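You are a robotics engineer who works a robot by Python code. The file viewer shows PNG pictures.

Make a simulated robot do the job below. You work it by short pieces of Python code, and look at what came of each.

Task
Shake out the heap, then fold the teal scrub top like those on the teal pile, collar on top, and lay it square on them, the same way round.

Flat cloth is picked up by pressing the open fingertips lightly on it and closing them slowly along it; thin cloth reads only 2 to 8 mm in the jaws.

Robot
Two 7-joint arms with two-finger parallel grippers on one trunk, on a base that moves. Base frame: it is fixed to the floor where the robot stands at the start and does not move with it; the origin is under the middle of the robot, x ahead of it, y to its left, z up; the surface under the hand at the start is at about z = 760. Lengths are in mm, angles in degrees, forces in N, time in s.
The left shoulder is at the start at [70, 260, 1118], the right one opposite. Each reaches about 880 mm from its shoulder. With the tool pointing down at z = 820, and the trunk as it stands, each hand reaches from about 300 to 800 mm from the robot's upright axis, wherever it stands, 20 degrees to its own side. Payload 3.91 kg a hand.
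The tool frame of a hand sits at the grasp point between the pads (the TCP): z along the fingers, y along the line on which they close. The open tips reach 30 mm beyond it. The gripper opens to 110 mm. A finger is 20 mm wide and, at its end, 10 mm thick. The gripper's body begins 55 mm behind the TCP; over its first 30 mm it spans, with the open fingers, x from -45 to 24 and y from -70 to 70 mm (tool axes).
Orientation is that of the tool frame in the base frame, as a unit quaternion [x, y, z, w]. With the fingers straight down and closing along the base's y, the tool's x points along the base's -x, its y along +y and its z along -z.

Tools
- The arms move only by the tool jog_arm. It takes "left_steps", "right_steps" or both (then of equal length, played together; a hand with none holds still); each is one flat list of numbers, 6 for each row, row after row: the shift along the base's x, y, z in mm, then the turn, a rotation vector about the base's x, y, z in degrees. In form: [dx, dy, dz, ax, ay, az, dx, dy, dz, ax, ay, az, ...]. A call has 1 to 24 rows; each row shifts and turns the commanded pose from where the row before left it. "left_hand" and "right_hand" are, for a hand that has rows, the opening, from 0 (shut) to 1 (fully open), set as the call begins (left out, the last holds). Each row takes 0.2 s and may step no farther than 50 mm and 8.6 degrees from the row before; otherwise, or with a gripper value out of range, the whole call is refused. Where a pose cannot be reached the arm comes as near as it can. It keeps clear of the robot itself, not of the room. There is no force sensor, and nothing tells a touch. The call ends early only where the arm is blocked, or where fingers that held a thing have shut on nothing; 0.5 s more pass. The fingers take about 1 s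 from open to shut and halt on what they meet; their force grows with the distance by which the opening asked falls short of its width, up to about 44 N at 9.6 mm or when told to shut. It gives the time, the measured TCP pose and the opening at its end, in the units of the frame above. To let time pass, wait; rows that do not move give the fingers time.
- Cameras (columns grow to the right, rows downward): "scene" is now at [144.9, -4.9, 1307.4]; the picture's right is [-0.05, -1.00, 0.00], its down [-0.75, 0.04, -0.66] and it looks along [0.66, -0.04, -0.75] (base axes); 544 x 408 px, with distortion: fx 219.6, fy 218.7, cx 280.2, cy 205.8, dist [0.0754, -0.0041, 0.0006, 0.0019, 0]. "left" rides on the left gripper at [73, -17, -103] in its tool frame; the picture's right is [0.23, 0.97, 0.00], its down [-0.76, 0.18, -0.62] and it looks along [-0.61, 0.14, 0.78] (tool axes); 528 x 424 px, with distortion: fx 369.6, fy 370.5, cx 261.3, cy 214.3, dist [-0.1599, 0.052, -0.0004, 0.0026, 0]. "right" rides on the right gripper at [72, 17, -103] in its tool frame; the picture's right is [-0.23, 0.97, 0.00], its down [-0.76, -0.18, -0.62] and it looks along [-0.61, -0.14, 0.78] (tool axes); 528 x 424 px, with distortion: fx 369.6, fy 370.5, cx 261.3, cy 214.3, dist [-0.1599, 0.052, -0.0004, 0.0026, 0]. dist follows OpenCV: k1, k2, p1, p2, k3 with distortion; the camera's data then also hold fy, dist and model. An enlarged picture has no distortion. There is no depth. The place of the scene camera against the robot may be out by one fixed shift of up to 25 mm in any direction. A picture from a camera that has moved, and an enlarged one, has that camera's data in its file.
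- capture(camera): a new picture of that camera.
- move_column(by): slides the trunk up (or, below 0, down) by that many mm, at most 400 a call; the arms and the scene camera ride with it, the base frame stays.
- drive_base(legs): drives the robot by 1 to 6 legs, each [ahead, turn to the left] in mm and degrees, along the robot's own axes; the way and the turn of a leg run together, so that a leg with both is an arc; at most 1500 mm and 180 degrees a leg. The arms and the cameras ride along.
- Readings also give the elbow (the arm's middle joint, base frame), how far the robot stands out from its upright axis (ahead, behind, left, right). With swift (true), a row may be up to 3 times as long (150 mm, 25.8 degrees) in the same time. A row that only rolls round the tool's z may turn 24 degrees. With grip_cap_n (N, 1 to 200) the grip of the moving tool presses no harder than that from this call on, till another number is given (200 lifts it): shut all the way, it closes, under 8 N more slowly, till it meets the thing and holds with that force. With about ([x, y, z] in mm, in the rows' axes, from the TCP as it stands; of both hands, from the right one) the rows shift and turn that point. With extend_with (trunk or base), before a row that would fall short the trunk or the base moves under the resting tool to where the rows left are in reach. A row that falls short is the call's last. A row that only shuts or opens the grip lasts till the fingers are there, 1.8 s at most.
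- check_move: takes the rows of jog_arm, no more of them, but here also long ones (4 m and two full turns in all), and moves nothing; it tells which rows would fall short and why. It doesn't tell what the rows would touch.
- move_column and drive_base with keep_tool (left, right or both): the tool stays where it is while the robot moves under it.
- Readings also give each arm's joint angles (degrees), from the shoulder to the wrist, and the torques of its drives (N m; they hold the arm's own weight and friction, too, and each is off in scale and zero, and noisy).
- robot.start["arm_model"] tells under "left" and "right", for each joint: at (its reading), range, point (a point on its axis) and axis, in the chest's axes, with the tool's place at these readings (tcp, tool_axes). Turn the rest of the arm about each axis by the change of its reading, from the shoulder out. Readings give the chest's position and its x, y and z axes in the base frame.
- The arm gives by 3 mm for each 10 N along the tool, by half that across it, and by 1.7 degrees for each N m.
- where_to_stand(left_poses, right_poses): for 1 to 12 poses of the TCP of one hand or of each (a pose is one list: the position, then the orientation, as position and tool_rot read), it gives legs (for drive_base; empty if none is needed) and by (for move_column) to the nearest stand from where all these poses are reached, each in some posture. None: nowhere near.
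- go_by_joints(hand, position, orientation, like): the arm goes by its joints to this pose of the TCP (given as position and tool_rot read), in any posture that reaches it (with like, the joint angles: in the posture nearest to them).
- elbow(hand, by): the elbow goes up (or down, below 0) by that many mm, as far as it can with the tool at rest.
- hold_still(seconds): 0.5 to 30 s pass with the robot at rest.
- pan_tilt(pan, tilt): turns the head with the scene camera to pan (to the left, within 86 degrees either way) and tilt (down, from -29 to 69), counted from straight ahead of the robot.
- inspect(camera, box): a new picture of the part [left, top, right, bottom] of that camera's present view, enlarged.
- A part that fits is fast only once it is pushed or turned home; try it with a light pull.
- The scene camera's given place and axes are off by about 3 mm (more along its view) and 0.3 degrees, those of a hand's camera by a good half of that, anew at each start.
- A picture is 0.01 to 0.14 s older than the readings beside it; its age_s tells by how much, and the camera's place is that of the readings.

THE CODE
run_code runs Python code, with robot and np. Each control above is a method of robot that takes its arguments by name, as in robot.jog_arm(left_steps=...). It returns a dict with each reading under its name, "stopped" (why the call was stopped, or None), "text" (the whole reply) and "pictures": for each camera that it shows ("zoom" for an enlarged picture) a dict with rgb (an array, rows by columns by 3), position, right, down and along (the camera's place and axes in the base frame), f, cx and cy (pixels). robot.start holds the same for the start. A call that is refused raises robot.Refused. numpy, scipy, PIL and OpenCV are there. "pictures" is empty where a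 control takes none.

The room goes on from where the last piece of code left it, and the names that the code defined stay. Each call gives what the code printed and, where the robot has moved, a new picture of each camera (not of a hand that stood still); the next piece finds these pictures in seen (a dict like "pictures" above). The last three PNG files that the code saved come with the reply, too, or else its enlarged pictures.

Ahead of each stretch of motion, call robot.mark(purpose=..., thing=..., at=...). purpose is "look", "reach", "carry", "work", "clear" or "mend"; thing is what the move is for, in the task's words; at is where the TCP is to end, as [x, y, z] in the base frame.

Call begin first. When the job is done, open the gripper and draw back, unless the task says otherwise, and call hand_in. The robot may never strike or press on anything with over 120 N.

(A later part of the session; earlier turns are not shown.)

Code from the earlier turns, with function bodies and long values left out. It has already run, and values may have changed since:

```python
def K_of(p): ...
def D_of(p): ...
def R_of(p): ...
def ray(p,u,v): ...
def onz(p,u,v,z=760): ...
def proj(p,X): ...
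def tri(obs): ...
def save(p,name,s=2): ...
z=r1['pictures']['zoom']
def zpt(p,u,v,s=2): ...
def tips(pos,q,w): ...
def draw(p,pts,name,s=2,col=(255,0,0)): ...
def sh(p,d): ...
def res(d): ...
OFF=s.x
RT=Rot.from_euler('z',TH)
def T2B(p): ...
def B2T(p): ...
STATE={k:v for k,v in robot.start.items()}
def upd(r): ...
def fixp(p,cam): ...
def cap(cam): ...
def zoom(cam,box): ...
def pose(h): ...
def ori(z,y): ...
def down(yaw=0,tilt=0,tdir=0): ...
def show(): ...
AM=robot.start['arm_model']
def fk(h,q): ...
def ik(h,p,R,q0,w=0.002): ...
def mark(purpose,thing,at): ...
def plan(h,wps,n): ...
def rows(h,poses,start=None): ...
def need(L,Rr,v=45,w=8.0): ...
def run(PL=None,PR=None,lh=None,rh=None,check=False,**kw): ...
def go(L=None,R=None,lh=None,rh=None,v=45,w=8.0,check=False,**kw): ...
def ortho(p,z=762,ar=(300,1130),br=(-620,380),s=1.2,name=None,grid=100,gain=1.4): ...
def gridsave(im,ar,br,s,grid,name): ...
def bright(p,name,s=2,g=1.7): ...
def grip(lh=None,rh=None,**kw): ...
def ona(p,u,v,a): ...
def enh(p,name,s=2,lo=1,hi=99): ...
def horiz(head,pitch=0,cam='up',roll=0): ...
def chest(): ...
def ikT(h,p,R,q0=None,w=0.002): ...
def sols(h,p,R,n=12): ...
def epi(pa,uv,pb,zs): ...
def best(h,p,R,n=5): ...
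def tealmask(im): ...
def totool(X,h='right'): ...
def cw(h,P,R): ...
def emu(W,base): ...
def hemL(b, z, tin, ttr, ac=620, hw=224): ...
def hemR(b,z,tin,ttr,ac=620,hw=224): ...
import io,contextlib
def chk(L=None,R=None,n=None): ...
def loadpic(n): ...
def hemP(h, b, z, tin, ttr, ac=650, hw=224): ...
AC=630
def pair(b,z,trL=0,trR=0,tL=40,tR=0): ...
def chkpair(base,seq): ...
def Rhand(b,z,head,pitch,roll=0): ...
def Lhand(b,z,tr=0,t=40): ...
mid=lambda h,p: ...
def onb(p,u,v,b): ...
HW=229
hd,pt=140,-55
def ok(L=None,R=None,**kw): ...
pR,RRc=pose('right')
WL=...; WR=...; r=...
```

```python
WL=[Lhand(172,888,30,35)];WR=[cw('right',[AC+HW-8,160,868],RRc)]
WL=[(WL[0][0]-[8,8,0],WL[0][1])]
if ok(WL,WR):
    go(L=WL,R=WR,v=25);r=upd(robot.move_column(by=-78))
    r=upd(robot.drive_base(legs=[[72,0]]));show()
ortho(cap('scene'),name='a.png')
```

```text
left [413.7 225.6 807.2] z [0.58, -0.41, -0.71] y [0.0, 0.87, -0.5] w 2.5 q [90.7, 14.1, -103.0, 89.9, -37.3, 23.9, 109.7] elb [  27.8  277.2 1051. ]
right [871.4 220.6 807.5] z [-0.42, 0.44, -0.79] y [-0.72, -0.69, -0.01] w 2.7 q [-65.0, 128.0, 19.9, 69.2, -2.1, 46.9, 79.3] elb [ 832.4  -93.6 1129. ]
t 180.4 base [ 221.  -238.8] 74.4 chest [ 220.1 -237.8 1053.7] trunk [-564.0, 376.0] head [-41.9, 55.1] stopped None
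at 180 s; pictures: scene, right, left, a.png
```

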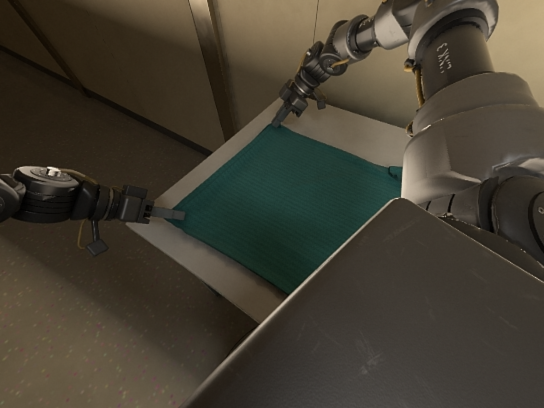

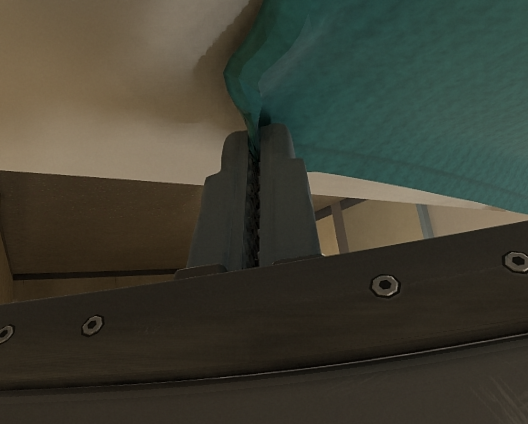

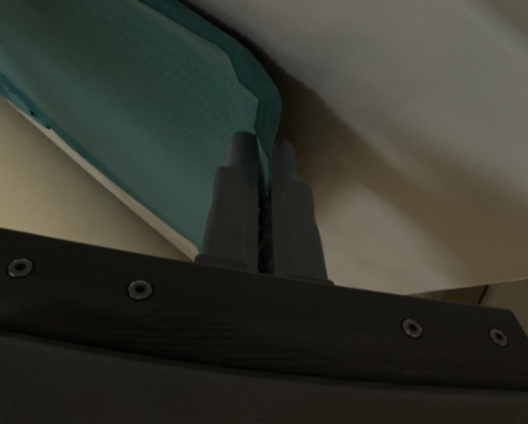

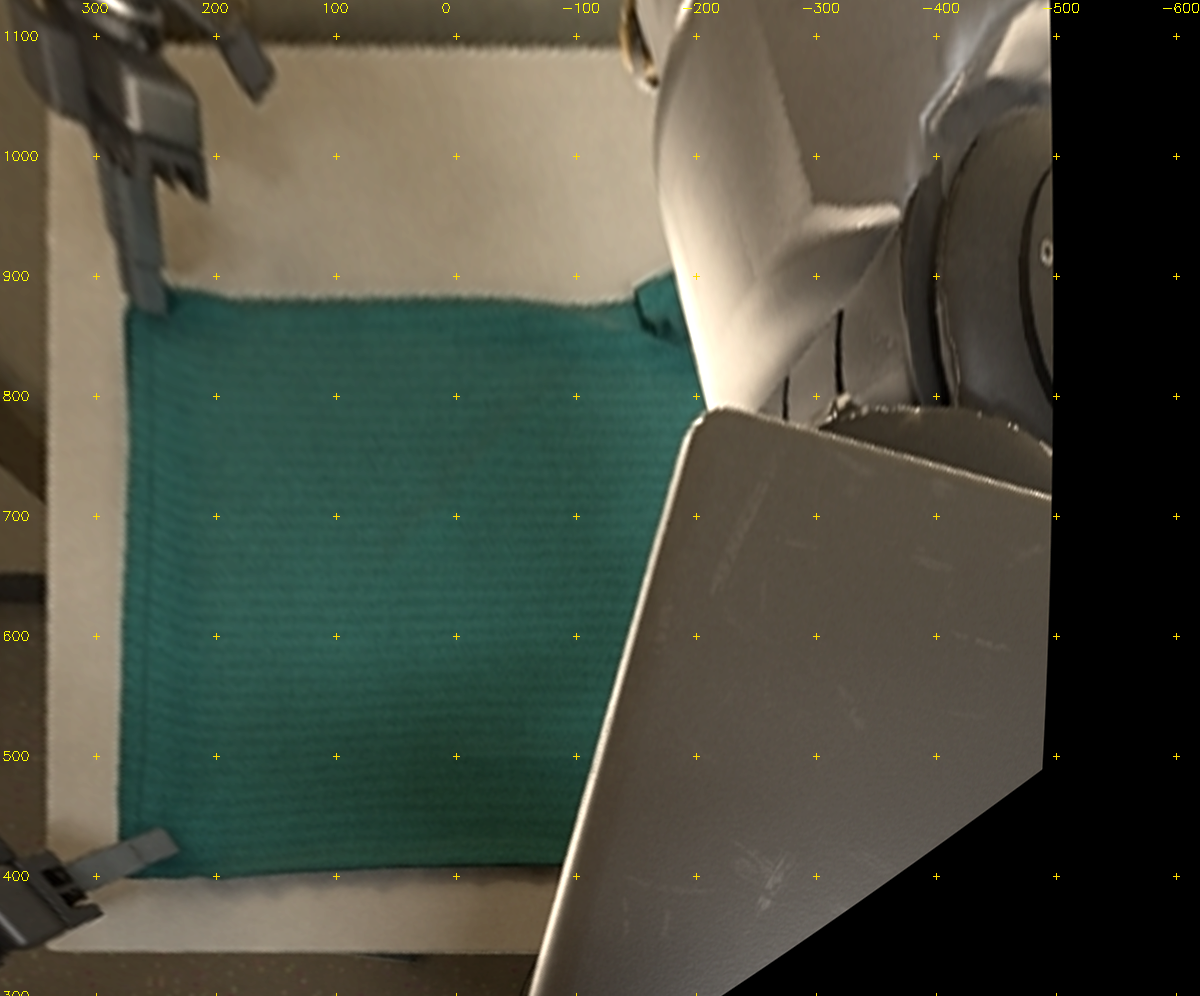

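```python
mark('clear','teal scrub top',[400,270,930])
grip(lh=0.22,rh=0.2)
pR,RRc=pose('right');pL,RLc=pose('left')
WL=[(pL+RLc.apply([0,0,-55])+[0,10,0],RLc),(pL+[-20,40,130],RLc)];WR=[(pR+RRc.apply([0,0,-40])+[0,10,0],RRc),(pR+[-20,-10,130],RRc)]
if ok(WL,WR): go(L=WL,R=WR,v=[28,45]);show()
ortho(cap('scene'),name='a.png')
```

```text
left [394.3 266.  936.7] z [0.58, -0.41, -0.71] y [0.0, 0.87, -0.5] w 24.6 q [103.4, 17.1, -98.3, 86.8, -43.9, 37.5, 113.3] elb [   5.6  269.9 1134. ]
right [851.4 211.5 936.5] z [-0.42, 0.44, -0.79] y [-0.72, -0.69, -0.0] w 21.6 q [-42.9, 129.3, 13.7, 78.1, -12.8, 51.1, 81.3] elb [ 818.3 -133.3 1212. ]
t 183.1 base [ 221.  -238.8] 74.4 chest [ 220.9 -236.3 1053.1] trunk [-564.0, 376.0] head [-41.9, 55.0] stopped None
at 183 s; pictures: scene, right, left, a.png
```

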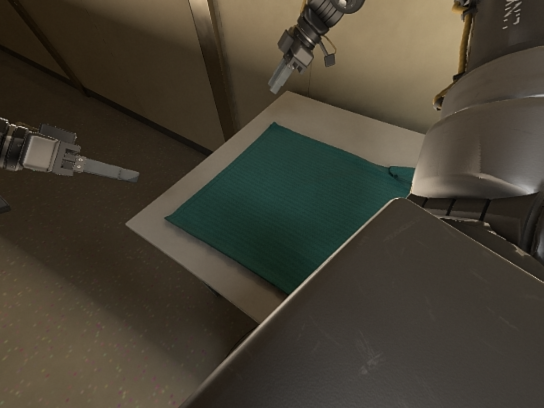

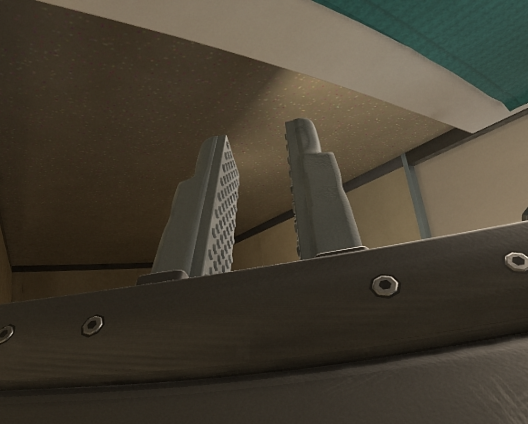

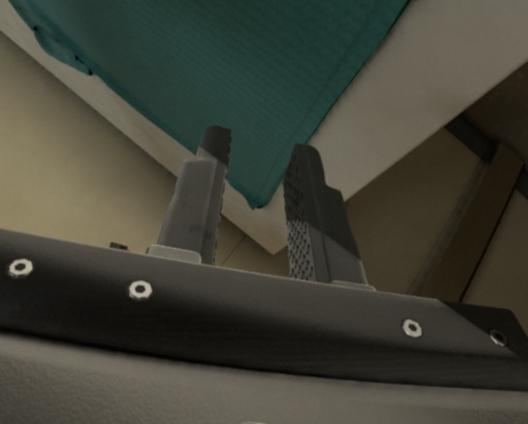

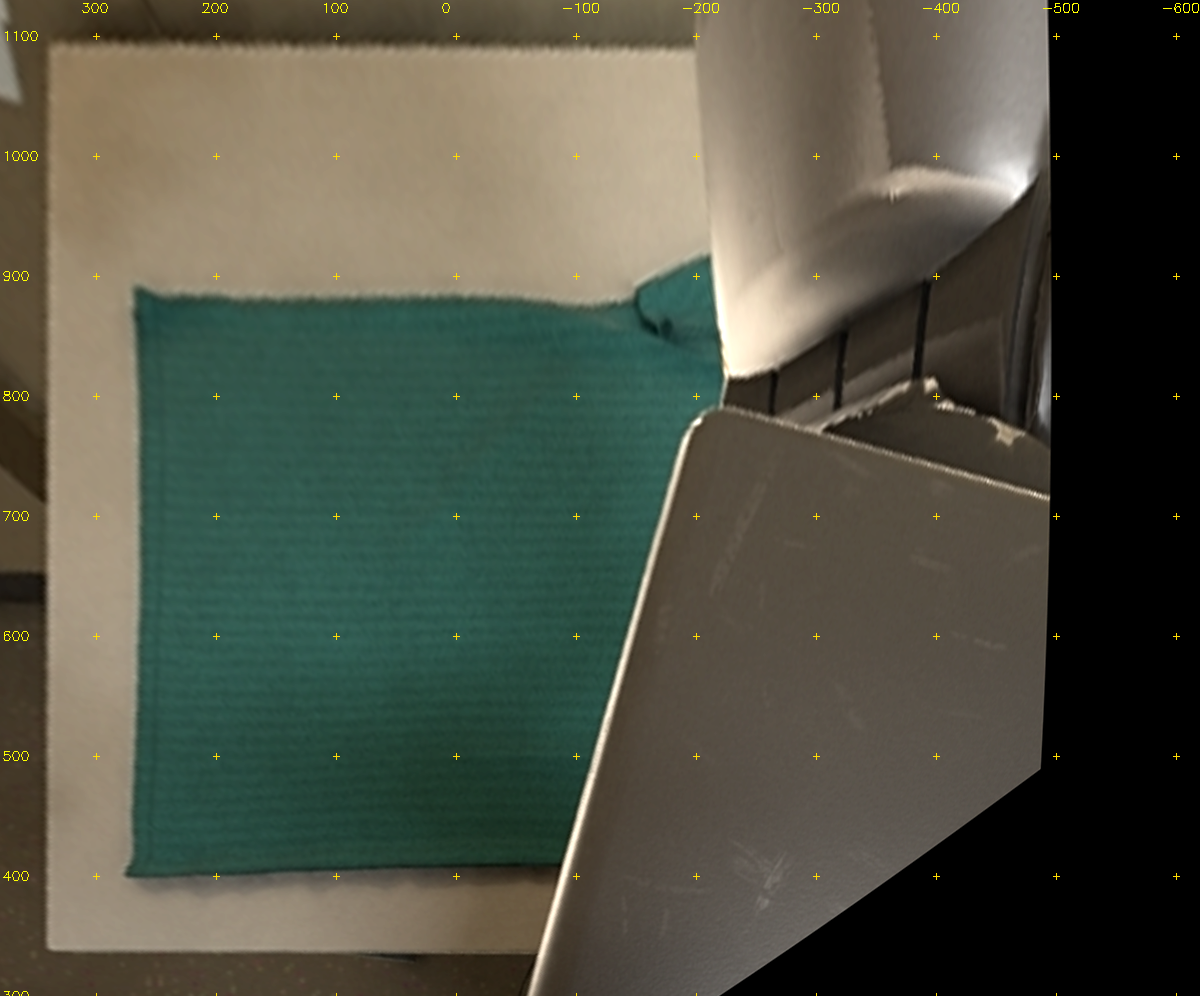

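```python
mark('reach','near side of the teal scrub top',[410,240,790])
r=upd(robot.move_column(by=200))
r=upd(robot.drive_base(legs=[[0,-134],[-235,60]]));print(r['stopped']);
upd(robot.pan_tilt(pan=0,tilt=55));show()
ortho(cap('scene'),name='a.png')
```

```text
None
left [ 562.9 -161.2 1136.8] z [-0.25, -0.66, -0.71] y [0.84, 0.21, -0.5] w 24.6 q [103.2, 17.1, -98.4, 86.6, -43.9, 37.6, 113.1] elb [ 470.1  215.5 1335. ]
right [ 623.5 -618.  1136.6] z [0.32, 0.52, -0.79] y [-0.85, 0.53, -0.0] w 21.6 q [-42.9, 129.4, 13.1, 78.1, -11.9, 51.1, 81.6] elb [ 282.7 -671.4 1413. ]
t 196.9 base [  34.  -120.1] -0.8999999999999986 chest [  32.3 -119.2 1254. ] trunk [-764.0, 176.0] head [0.0, 55.0] stopped None
at 197 s; pictures: scene, right, left, a.png
```

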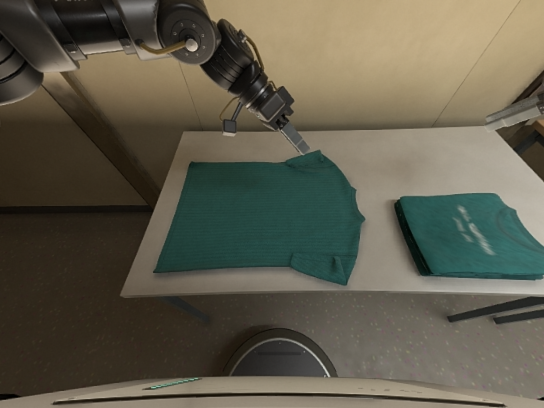

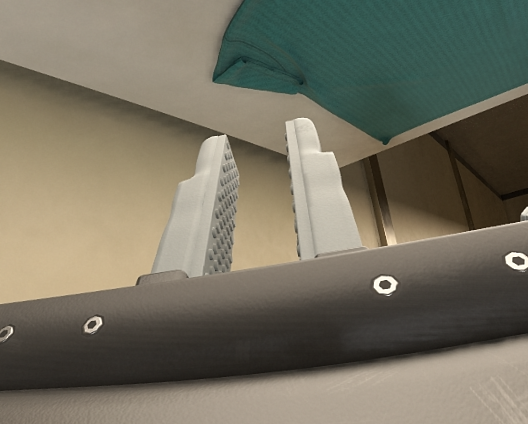

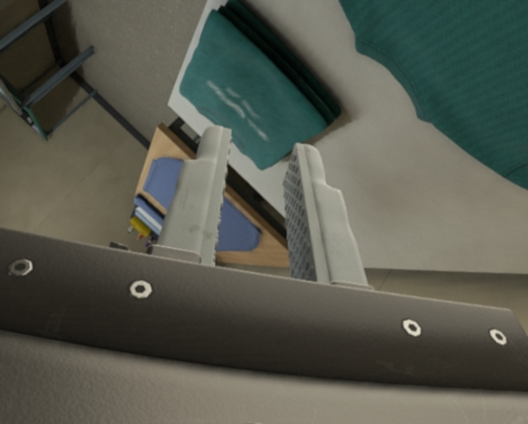

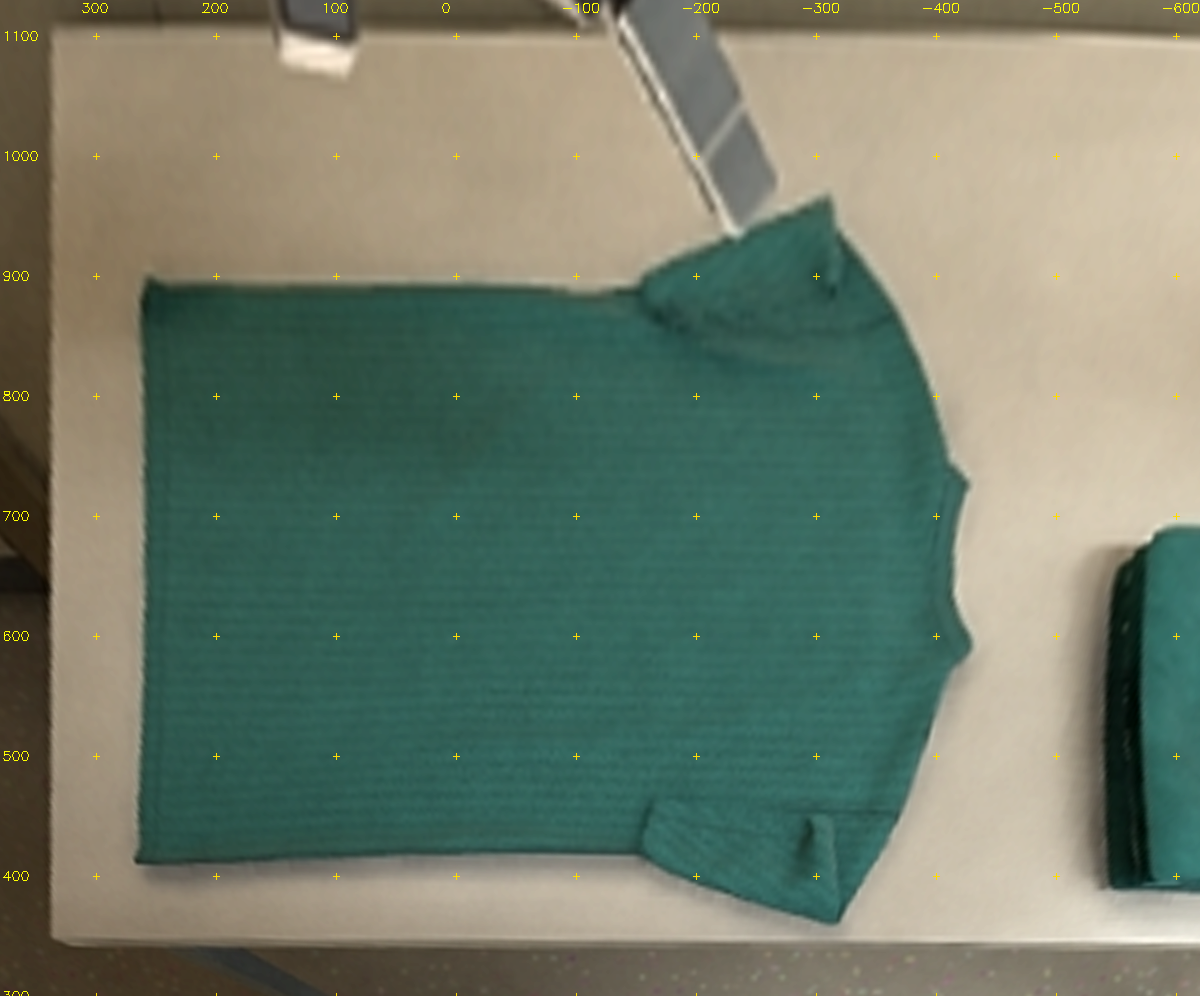

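```python
zn=zoom('scene',[280,235,370,300]);enh(zn,'a.png')
zf=zoom('scene',[270,135,360,190]);enh(zf,'b.png')
zp=zoom('scene',[385,170,544,295])
ortho(zp,z=803,ar=(340,720),br=(-930,-500),s=2.5,name='c.png',grid=50)
```

```text
at 197 s; pictures: a.png, b.png, c.png
```

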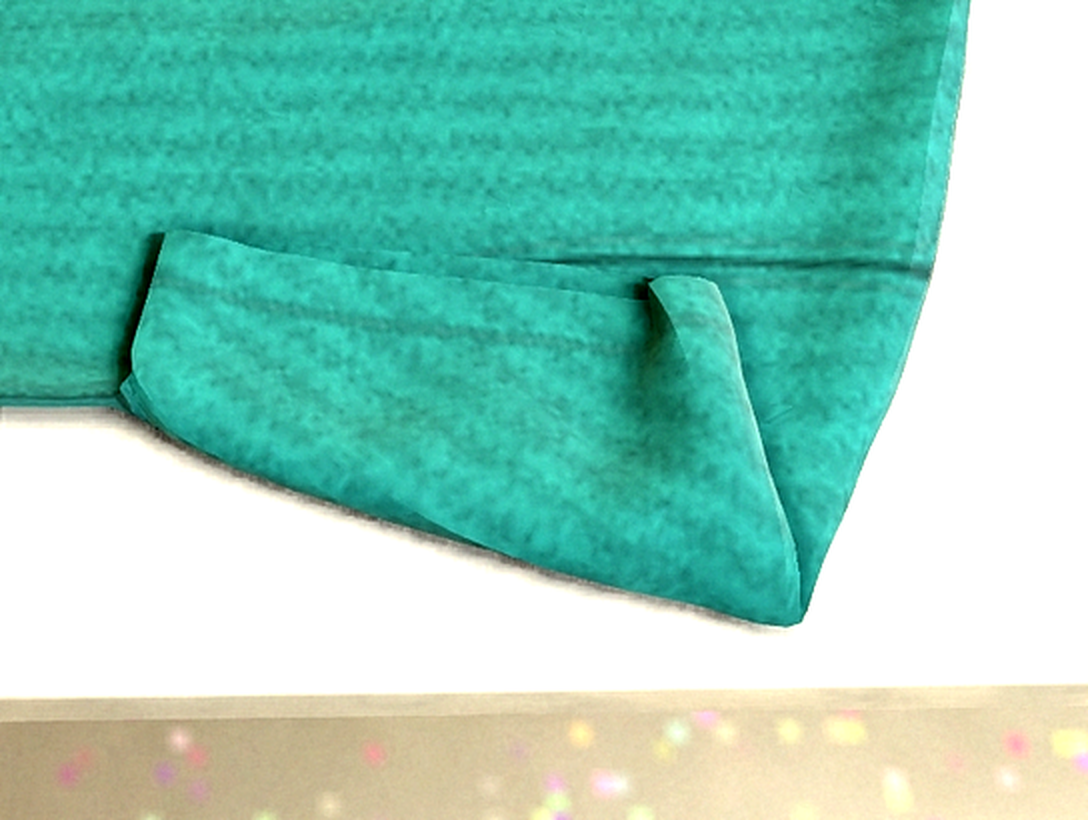

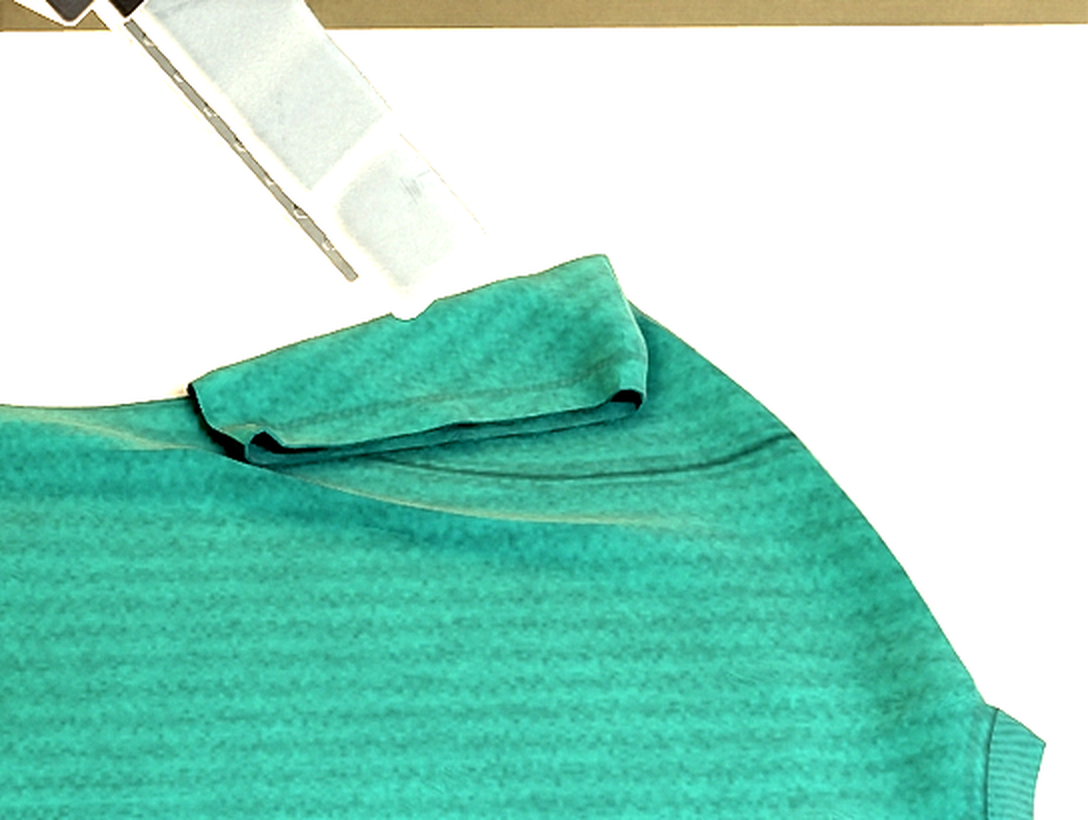

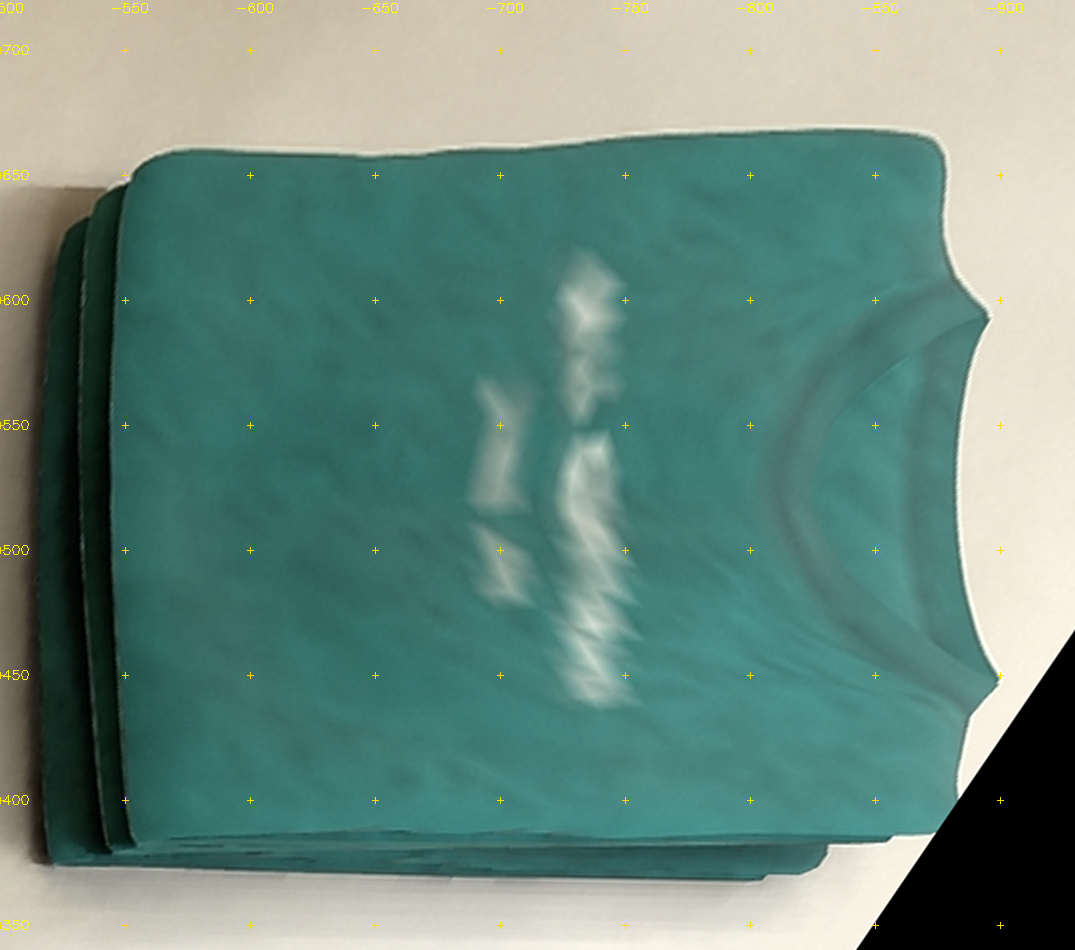

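```python
lp=zoom('left',[150,0,370,190]);enh(lp,'a.png');enh(zp,'b.png')
def tool(yaw,tilt=0,tdir=0): return down(yaw,tilt,tdir)
def tipw(P,R): return (np.array(P,float)-R.apply([0,0,30]),R)   # TCP for a given fingertip centre
WL=[tipw([428,243,860],tool(-90)),tipw([428,243,760],tool(-90)),tipw([515,243,810],tool(-90,20,180)),tipw([577,243,783],tool(-90,40,180))]
print(chk(L=WL))
WR=[tipw([390,-285,860],tool(90)),tipw([390,-285,760],tool(90)),tipw([515,-285,830],tool(90,20,180)),tipw([617,-285,783],tool(90,40,180))]
print(chk(R=WR))
for w in(WR[0],WR[-1]):print(sols('right',*w,8)[:4])
```

```text
left hand would fall short: row 22, 23, 24 (row 22: joint 3 at its end (1 is at the shoulder); short by 10.0 mm and 3.0 degrees; another posture of the arm reaches the last pose; with extend_with the robot looks for a place from which the rows are in reach)
right hand would fall short: row 5, 6, 7, 8, 9, 10, 11, 12, 13, 14, 15, 16, 17, 18, 19, 20, 21, 22, 23, 24 (row 5: joint 1, 2 at its end (1 is at the shoulder); short by 31.0 mm and 3.0 degrees; no clear posture reaches the last pose from here; it does with the base 100.0 mm ahead and 0.0 to the left and the trunk moved by -150.0; it does with the tool turned by [13.0, -27.0, 0.0] degrees about the base axes; with extend_with the robot looks for a place from which the rows are in reach)
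[(6, [84.0, 22.0, -107.0, 129.0, -78.0, -16.0, 105.0], [428.0, -377.0, -46.0]), (1, [81.0, 23.0, -102.0, 129.0, -83.0, -17.0, 105.0], [424.0, -381.0, -64.0]), (1, [81.0, 23.0, -102.0, 129.0, -83.0, -17.0, 105.0], [424.0, -381.0, -64.0]), (1, [81.0, 23.0, -102.0, 129.0, -83.0, -17.0, 105.0], [424.0, -381.0, -64.0])]
[]
at 197 s; pictures: scene, a.png, b.png
```

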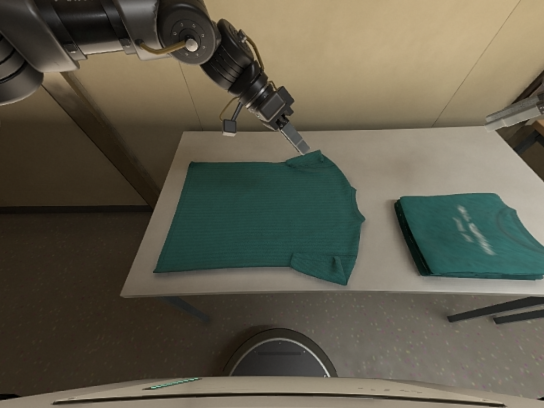

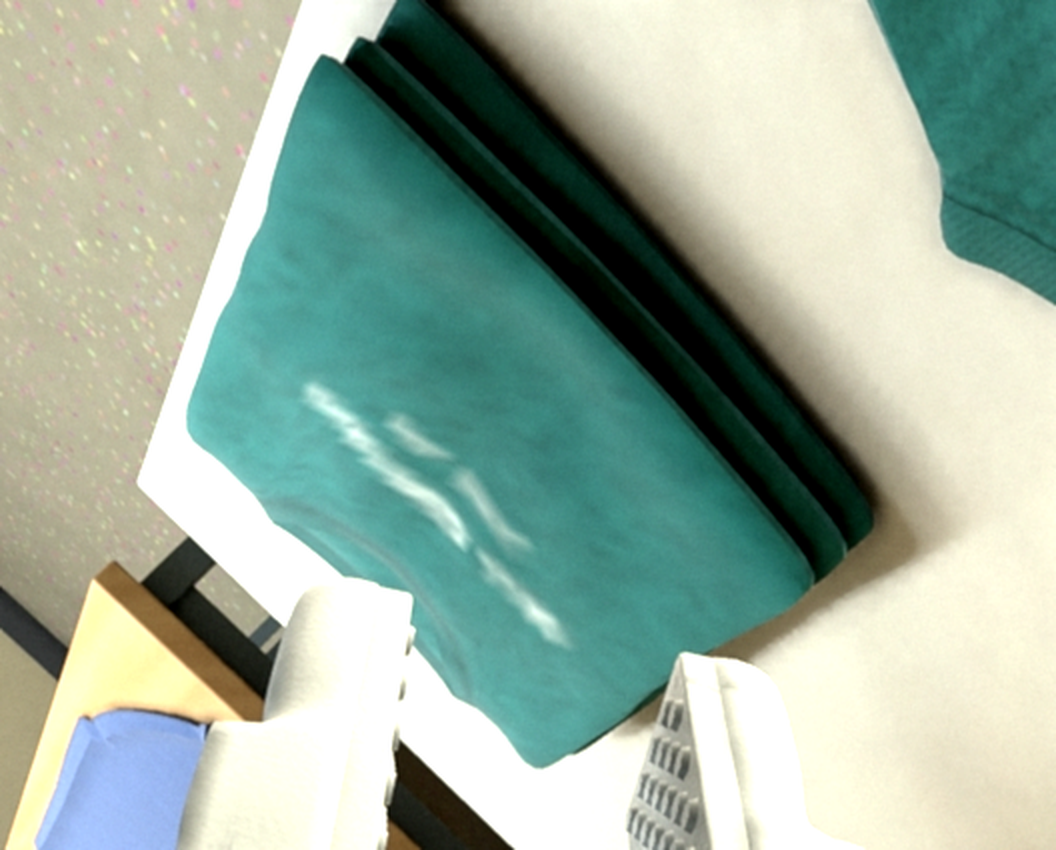

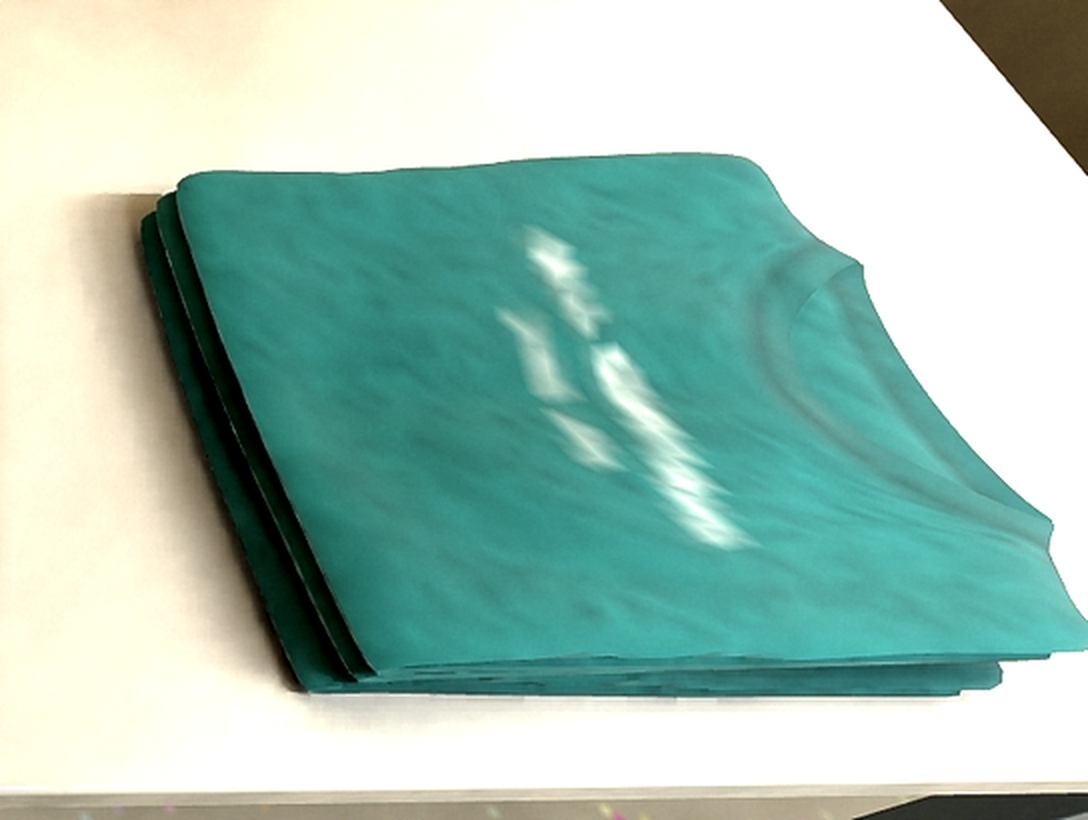

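```python
z0=dict(z);z0['position']=z['position']+OFF
for k in('position','right','down','along'): z0[k]=B2T(z0[k])
print('collar far',tri([zpt(zp,863,266),zpt(lp,470,706),zpt(z0,325,81,1)]))
print('collar near',tri([zpt(zp,1053,524),zpt(lp,272,522),zpt(z0,435,146,1)]))
print('near-left',tri([zpt(zp,378,672),zpt(lp,324,57),zpt(z0,245,294,1)]))
print('far-left',tri([zpt(zp,182,180),zpt(lp,812,588),zpt(z0,70,131,1)]))
print('far-right',tri([zpt(zp,755,160),zpt(lp,538,767),zpt(z0,272,55,1)]))
print('near-right',tri([zpt(lp,190,425),zpt(z0,472,181,1)]))
print('print',tri([zpt(zp,600,342),zpt(lp,468,548)]))
def track(h,W,base,q0,k=5):
    Wp=emu(W,base);q=np.array(q0,float);worst=99;emax=0;rg=np.array(AM[h]['range']);out=[]
    for i,(p,R) in enumerate(Wp):
        q,e=ikT(h,p,R,q,w=0.01);emax=max(emax,e);worst=min(worst,np.min(np.minimum(q-rg[:,0],rg[:,1]-q)));out.append(q.round().astype(int).tolist())
    return round(emax,1),round(worst),out[0],out[-1]
for ba in(40,80,110):
  for tz in(1254,1150,1080):
    for tl in (30,):
        WL=[tipw([428,243,760],tool(-90)),tipw([515,243,810],tool(-90,tl/2,180)),tipw([577,243,783],tool(-90,tl,180))]
        WR=[tipw([390,-285,760],tool(90)),tipw([515,-285,830],tool(90,tl/2,180)),tipw([617,-285,783],tool(90,tl,180))]
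        print(ba,tz,tl,'L',track('left',WL,(ba,-120,0,tz),[100,20,-130,120,-50,0,100]),'R',track('right',WR,(ba,-120,0,tz),[100,20,-130,120,-50,0,100]))
```

```text
collar far (array([ 607.1, -919.8,  788.6]), [5.856616015524055, 6.150241340580436, 0.31928412656072264])
collar near (array([ 450.1, -905.6,  801.1]), [3.4802544994639626, 4.184881773249869, 0.7469036453285831])
near-left (array([ 383.5, -554. ,  809.1]), [3.355041933450979, 4.190019207505048, 1.4866514160198028])
far-left (array([ 649.2, -554.1,  812.6]), [3.0750805208766936, 2.878432523558222, 1.2702607117559757])
far-right (array([ 659.1, -871.9,  810.3]), [2.442206885578473, 2.57004507520753, 0.5722834730611674])
near-right (array([ 388.1, -873.7,  810.5]), [1.094571446829128, 1.0945714468290033])
print (array([ 541.5, -722.5,  819.8]), [3.1941950065066624, 3.1941950065066784])
40 1254 30 L (np.float64(12.1), 1, [92, 43, -146, 113, -37, -17, 60], [78, 11, -146, 29, -74, 53, 20]) R (np.float64(28.0), 1, [86, 13, -136, 119, -48, -24, 98], [79, -6, -146, 30, -63, 57, 45])
40 1150 30 L (np.float64(2.8), 1, [108, 49, -143, 125, -51, -11, 67], [91, 13, -146, 41, -83, 54, 17]) R (np.float64(16.9), 1, [100, 14, -131, 132, -54, -17, 109], [91, -6, -146, 38, -73, 62, 40])
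40 1080 30 L (np.float64(5.2), 1, [118, 51, -140, 130, -59, -3, 71], [101, 16, -146, 54, -83, 54, 21]) R (np.float64(15.3), 1, [111, 16, -127, 138, -54, -8, 114], [99, -5, -146, 43, -78, 66, 38])
80 1254 30 L (np.float64(0.0), 1, [91, 47, -146, 119, -38, -23, 61], [84, 17, -146, 51, -64, 48, 34]) R (np.float64(8.5), 1, [84, 12, -137, 125, -50, -31, 104], [79, -7, -146, 32, -68, 58, 43])
80 1150 30 L (np.float64(0.0), 1, [107, 52, -142, 132, -53, -17, 69], [99, 21, -146, 67, -68, 48, 38]) R (np.float64(0.0), 1, [99, 11, -132, 139, -55, -23, 118], [95, -3, -146, 52, -65, 61, 51])
80 1080 30 L (np.float64(0.0), 1, [119, 55, -139, 138, -61, -7, 75], [107, 22, -146, 72, -73, 50, 36]) R (np.float64(6.6), 1, [122, 1, -146, 143, -30, -13, 117], [104, -2, -146, 60, -64, 65, 54])
110 1254 30 L (np.float64(0.0), 1, [89, 49, -146, 123, -38, -28, 61], [87, 22, -146, 65, -58, 41, 43]) R (np.float64(0.0), 1, [82, 10, -138, 129, -53, -35, 110], [84, -2, -146, 51, -56, 53, 57])
110 1150 30 L (np.float64(0.0), 1, [105, 54, -142, 137, -55, -21, 72], [102, 25, -146, 79, -63, 43, 45]) R (np.float64(0.7), 1, [105, -2, -146, 143, -38, -29, 122], [100, 2, -146, 70, -51, 55, 67])
110 1080 30 L (np.float64(3.0), 1, [122, 54, -146, 143, -58, -10, 77], [111, 26, -146, 84, -68, 47, 44]) R (np.float64(24.1), 1, [121, -3, -146, 143, -28, -10, 119], [109, 2, -146, 76, -51, 59, 69])
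at 197 s; pictures: none, as the robot has not moved
```

```python
def joints(h,w,like):
    r=upd(robot.go_by_joints(hand=h,position=[float(x) for x in T2B(w[0])],orientation=[float(x) for x in (RT*w[1]).as_quat()],like=[float(x) for x in like]));return r
mark('reach','near side of the teal scrub top',[428,243,790])
r=upd(robot.drive_base(legs=[[52,0]]));r=upd(robot.move_column(by=-60))
WL=[tipw([430,243,850],tool(-90))]
if ok(L=WL): go(L=WL,lh=0.42)
mark('reach','near sleeve of the teal scrub top',[390,-285,790])
r=joints('right',tipw([392,-285,880],tool(90)),[103,12,-132,135,-55,-15,112]);show()
```

```text
Traceback (most recent call last):
  File "code86", line 9, in <module>
    r=joints('right',tipw([392,-285,880],tool(90)),[103,12,-132,135,-55,-15,112]);show()
  File "code86", line 3, in joints
    r=upd(robot.go_by_joints(hand=h,position=[float(x) for x in T2B(w[0])],orientation=[float(x) for x in (RT*w[1]).as_quat()],like=[float(x) for x in like]));return r
          ~~~~~~~~~~~~~~~~~~^^^^^^^^^^^^^^^^^^^^^^^^^^^^^^^^^^^^^^^^^^^^^^^^^^^^^^^^^^^^^^^^^^^^^^^^^^^^^^^^^^^^^^^^^^^^^^^^^^^^^^^^^^^^^^^^^^^^^^^^^^^^^^^^^
Refused: it found no way there; nothing moved
at 203 s; pictures: scene, right, left
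```

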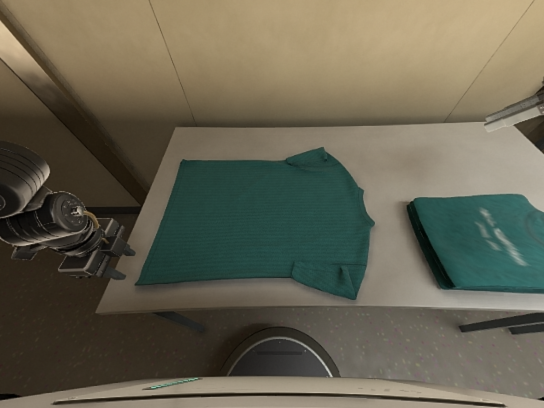

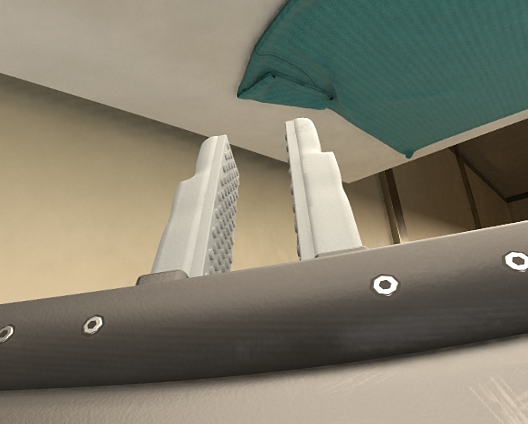

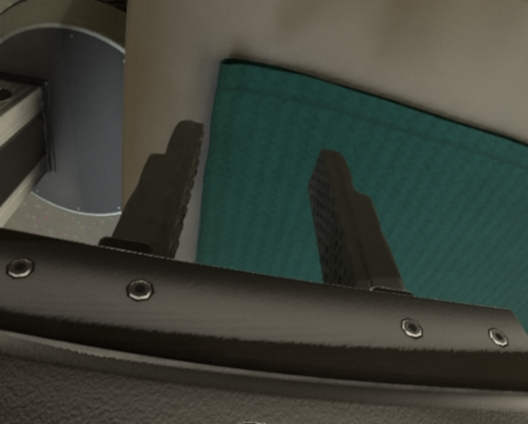

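```python
show()
tgt=tipw([392,-285,880],tool(90))
pR,RRc=pose('right')
for nm,W in dict(a=[([450,-700,1000],RRc),([430,-480,950],tool(90)),tgt],
                 b=[([400,-760,1000],horiz(30,-45,'down')),([400,-520,930],tool(70)),tgt],
                 c=[([520,-600,1000],horiz(40,-20,'down')),([450,-450,950],horiz(60,-45,'down')),tgt],
                 d=[([480,-650,1100],horiz(60,-20,'down')),([480,-400,1000],horiz(90,-45,'down')),tgt]).items():
    print(nm,chk(R=W))
```

```text
left [430.4 243.7 879.4] z [-0.0, -0.0, -1.0] y [1.0, 0.0, -0.0] w 46.6 q [107.8, 59.7, -129.2, 137.7, -67.1, -10.9, 74.0] elb [ 372.   449.9 1240. ]
right [ 675.7 -619.7 1076.4] z [0.32, 0.52, -0.79] y [-0.85, 0.52, -0.0] w 21.6 q [-43.1, 129.3, 13.4, 78.1, -12.2, 51.1, 81.4] elb [ 333.8 -673.1 1353. ]
t 203.2 base [  86.  -118.1] -1.1000000000000014 chest [  84.4 -120.6 1194. ] trunk [-704.0, 236.0] head [0.0, 55.0] stopped None
a right hand would fall short: row 14, 15, 16, 17, 18 (row 14: joint 2, 4 at its end (1 is at the shoulder); short by 17.0 mm and 0.0 degrees; the last pose is in reach with the trunk moved by 50.0 mm; with extend_with the robot looks for a place from which the rows are in reach)
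b right hand would fall short: row 13, 14, 15, 16, 17, 18 (row 13: joint 2, 4 at its end (1 is at the shoulder); short by 7.0 mm and 1.0 degrees; the last pose is in reach with the trunk moved by 50.0 mm; with extend_with the robot looks for a place from which the rows are in reach)
c right hand would fall short: row 14, 15, 16, 17, 18 (row 14: joint 4 at its end (1 is at the shoulder); short by 5.0 mm and 1.0 degrees; the last pose is in reach with the trunk moved by 50.0 mm; with extend_with the robot looks for a place from which the rows are in reach)
d right hand would fall short: row 17, 18 (row 17: joint 2, 4 at its end (1 is at the shoulder); short by 29.0 mm and 8.0 degrees; the last pose is in reach with the trunk moved by 50.0 mm; with extend_with the robot looks for a place from which the rows are in reach)
at 203 s; pictures: scene
```

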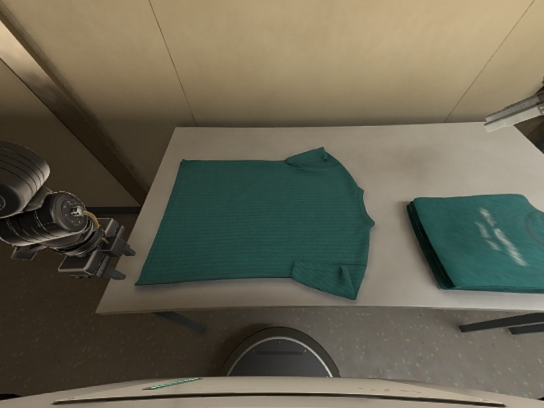

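```python
w=tipw([450,-300,880],tool(90))
q,e=ikT('right',*w,np.array([105,20,-130,125,-55,0,100.]),w=0.01);print(q,e)
try:
    r=joints('right',w,q);show()
except robot.Refused as ex: print('refused',ex)
```

```text
[ 111.5   18.8 -126.2  135.7  -55.5   -4.7  107.8] 0.0008685783645227607
left [430.4 243.7 879.5] z [-0.0, -0.0, -1.0] y [1.0, 0.01, -0.0] w 46.6 q [107.9, 59.7, -129.2, 137.7, -67.2, -10.8, 74.0] elb [ 371.6  449.  1240. ]
right [ 449.5 -300.3  910.3] z [0.0, -0.0, -1.0] y [-1.0, 0.0, -0.0] w 21.6 q [111.4, 19.0, -125.7, 136.0, -56.0, -4.9, 108.2] elb [ 495.6 -487.1 1310. ]
t 208.8 base [  86.  -118.1] -1.1000000000000014 chest [  84.4 -120.5 1193.3] trunk [-704.0, 236.0] head [0.0, 55.0] stopped None
at 209 s; pictures: scene, right
```

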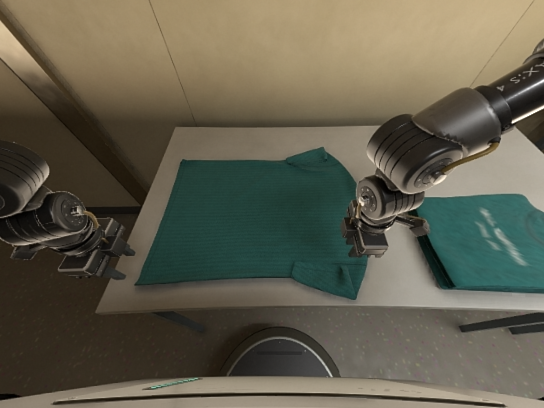

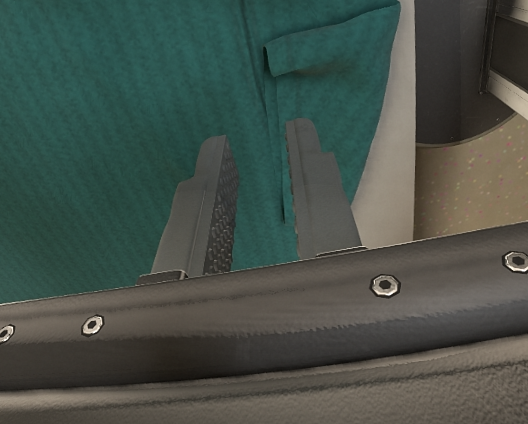

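```python
l5=cap('left');r7=cap('right');s5=cap('scene')
ortho(l5,z=764,ar=(330,560),br=(120,330),s=4,name='a.png',grid=20,gain=2.0)
ortho(r7,z=768,ar=(330,560),br=(-350,-140),s=4,name='b.png',grid=20,gain=1.8)
print('hem corner',tri([(s5,135.5,284.5),(l5,222,60)]))
print('sleeve tip',tri([(s5,355.5,299.5),(r7,399,2)]))
print('cuff loop',tri([(s5,341,265),(r7,265,46)]))
print('cuff low',tri([(s5,295.5,261),(r7,283,222)]))
ortho(s5,z=764,name='c.png',grid=50)
```

```text
hem corner (array([405.9, 255.7, 776.9]), [0.5480821764696973, 0.5480821764698459])
sleeve tip (array([ 358.1, -321.4,  759.4]), [2.2364109882723096, 2.2364109882723744])
cuff loop (array([ 451.5, -306.7,  744.3]), [6.038166622911093, 6.038166622911176])
cuff low (array([ 462.3, -168.8,  766.7]), [0.32501866804086915, 0.3250186680408421])
at 209 s; pictures: a.png, b.png, c.png
```

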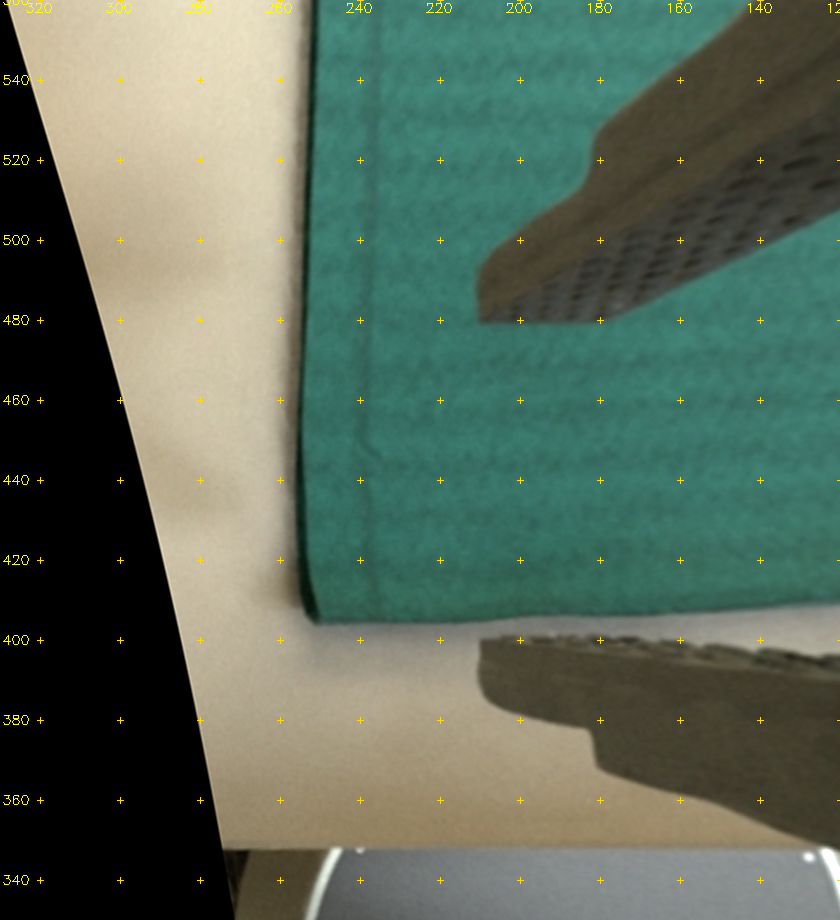

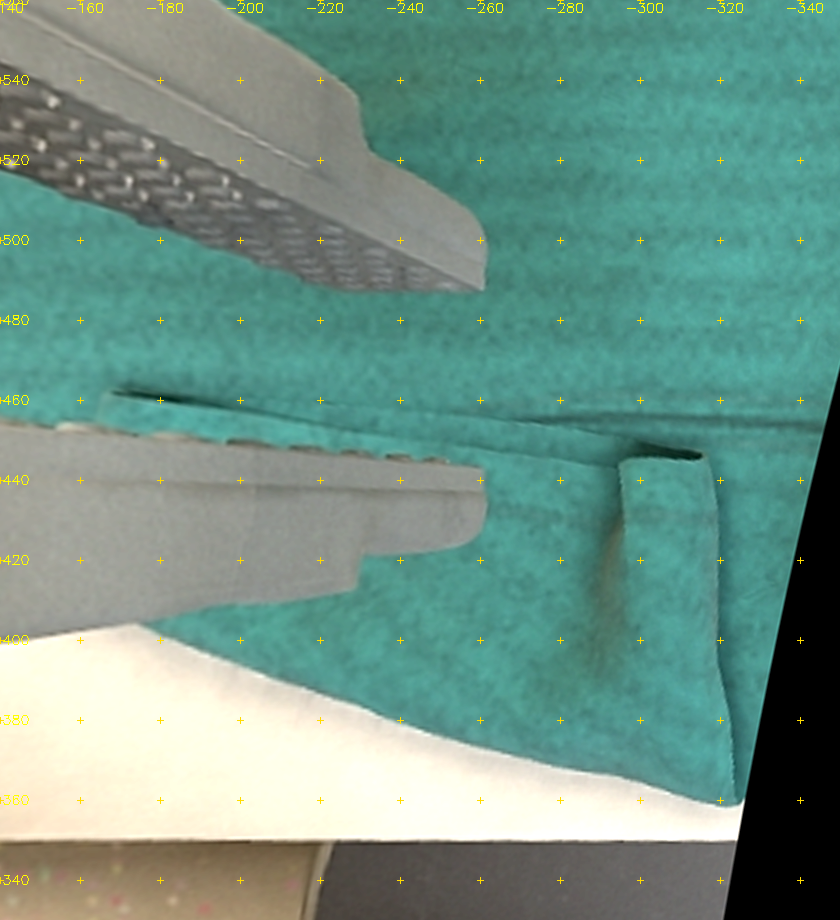

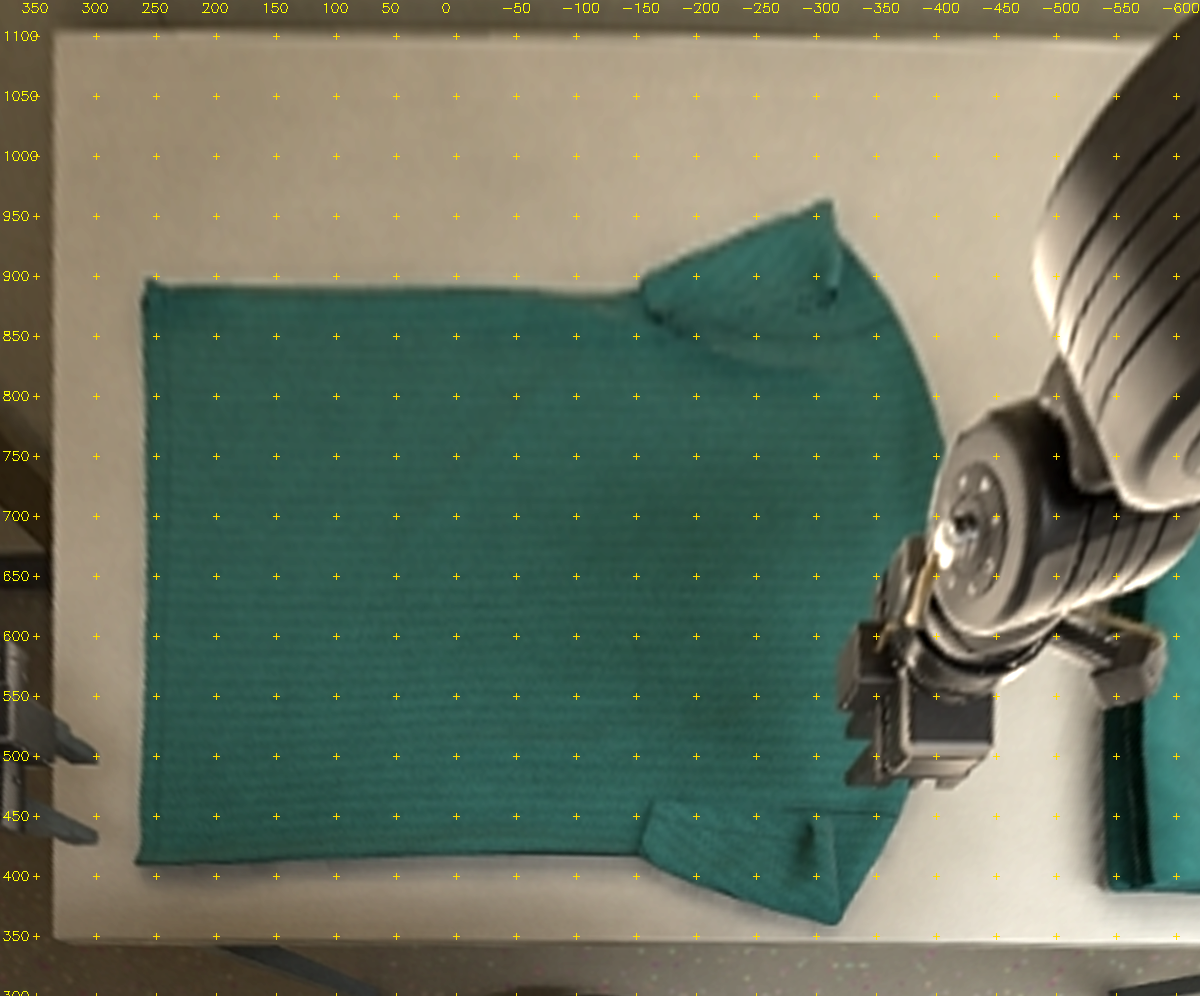

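```python
RL=tool(-90,3,0);RR=tool(79,5,-11)
PL0=np.array([419,235,761.]);PR0=np.array([386,-281,762.])
WL=[tipw(PL0+[0,0,30],RL),tipw(PL0,RL)];WR=[tipw(PR0+[0,0,30],RR),tipw(PR0,RR)]
if ok(WL,WR):
    go(L=WL,R=WR,lh=0.38,rh=0.44,v=[40,12]);show();print(WL[-1][0],WR[-1][0],STATE['left_joint torques'],STATE['right_joint torques'])
    bright(cap('left'),'a.png',g=2.0);bright(cap('right'),'b.png',g=1.6)
```

```text
left [416.9 235.3 791.6] z [0.05, 0.0, -1.0] y [1.0, -0.0, 0.05] w 41.4 q [85.9, 59.1, -123.5, 132.2, -61.1, -28.4, 67.5] elb [ 379.3  446.6 1162. ]
right [ 383.9 -279.9  793.4] z [0.08, -0.01, -1.0] y [-0.98, 0.19, -0.08] w 48.3 q [87.4, 8.1, -128.7, 136.6, -66.4, -33.0, 133.9] elb [ 525.9 -417.4 1158. ]
t 210.4 base [  86.1 -118. ] -1.1000000000000014 chest [  83.8 -120.4 1194.6] trunk [-704.0, 236.0] head [0.0, 55.0] stopped None
[417.4 235.  791. ] [ 383.4 -280.5  791.9] [8.45, 0.29, 5.16, 1.55, -0.07, 0.43, -0.13] [13.47, 1.22, 3.22, 3.58, 0.0, 0.73, 0.12]
at 210 s; pictures: scene, right, left, a.png, b.png
```

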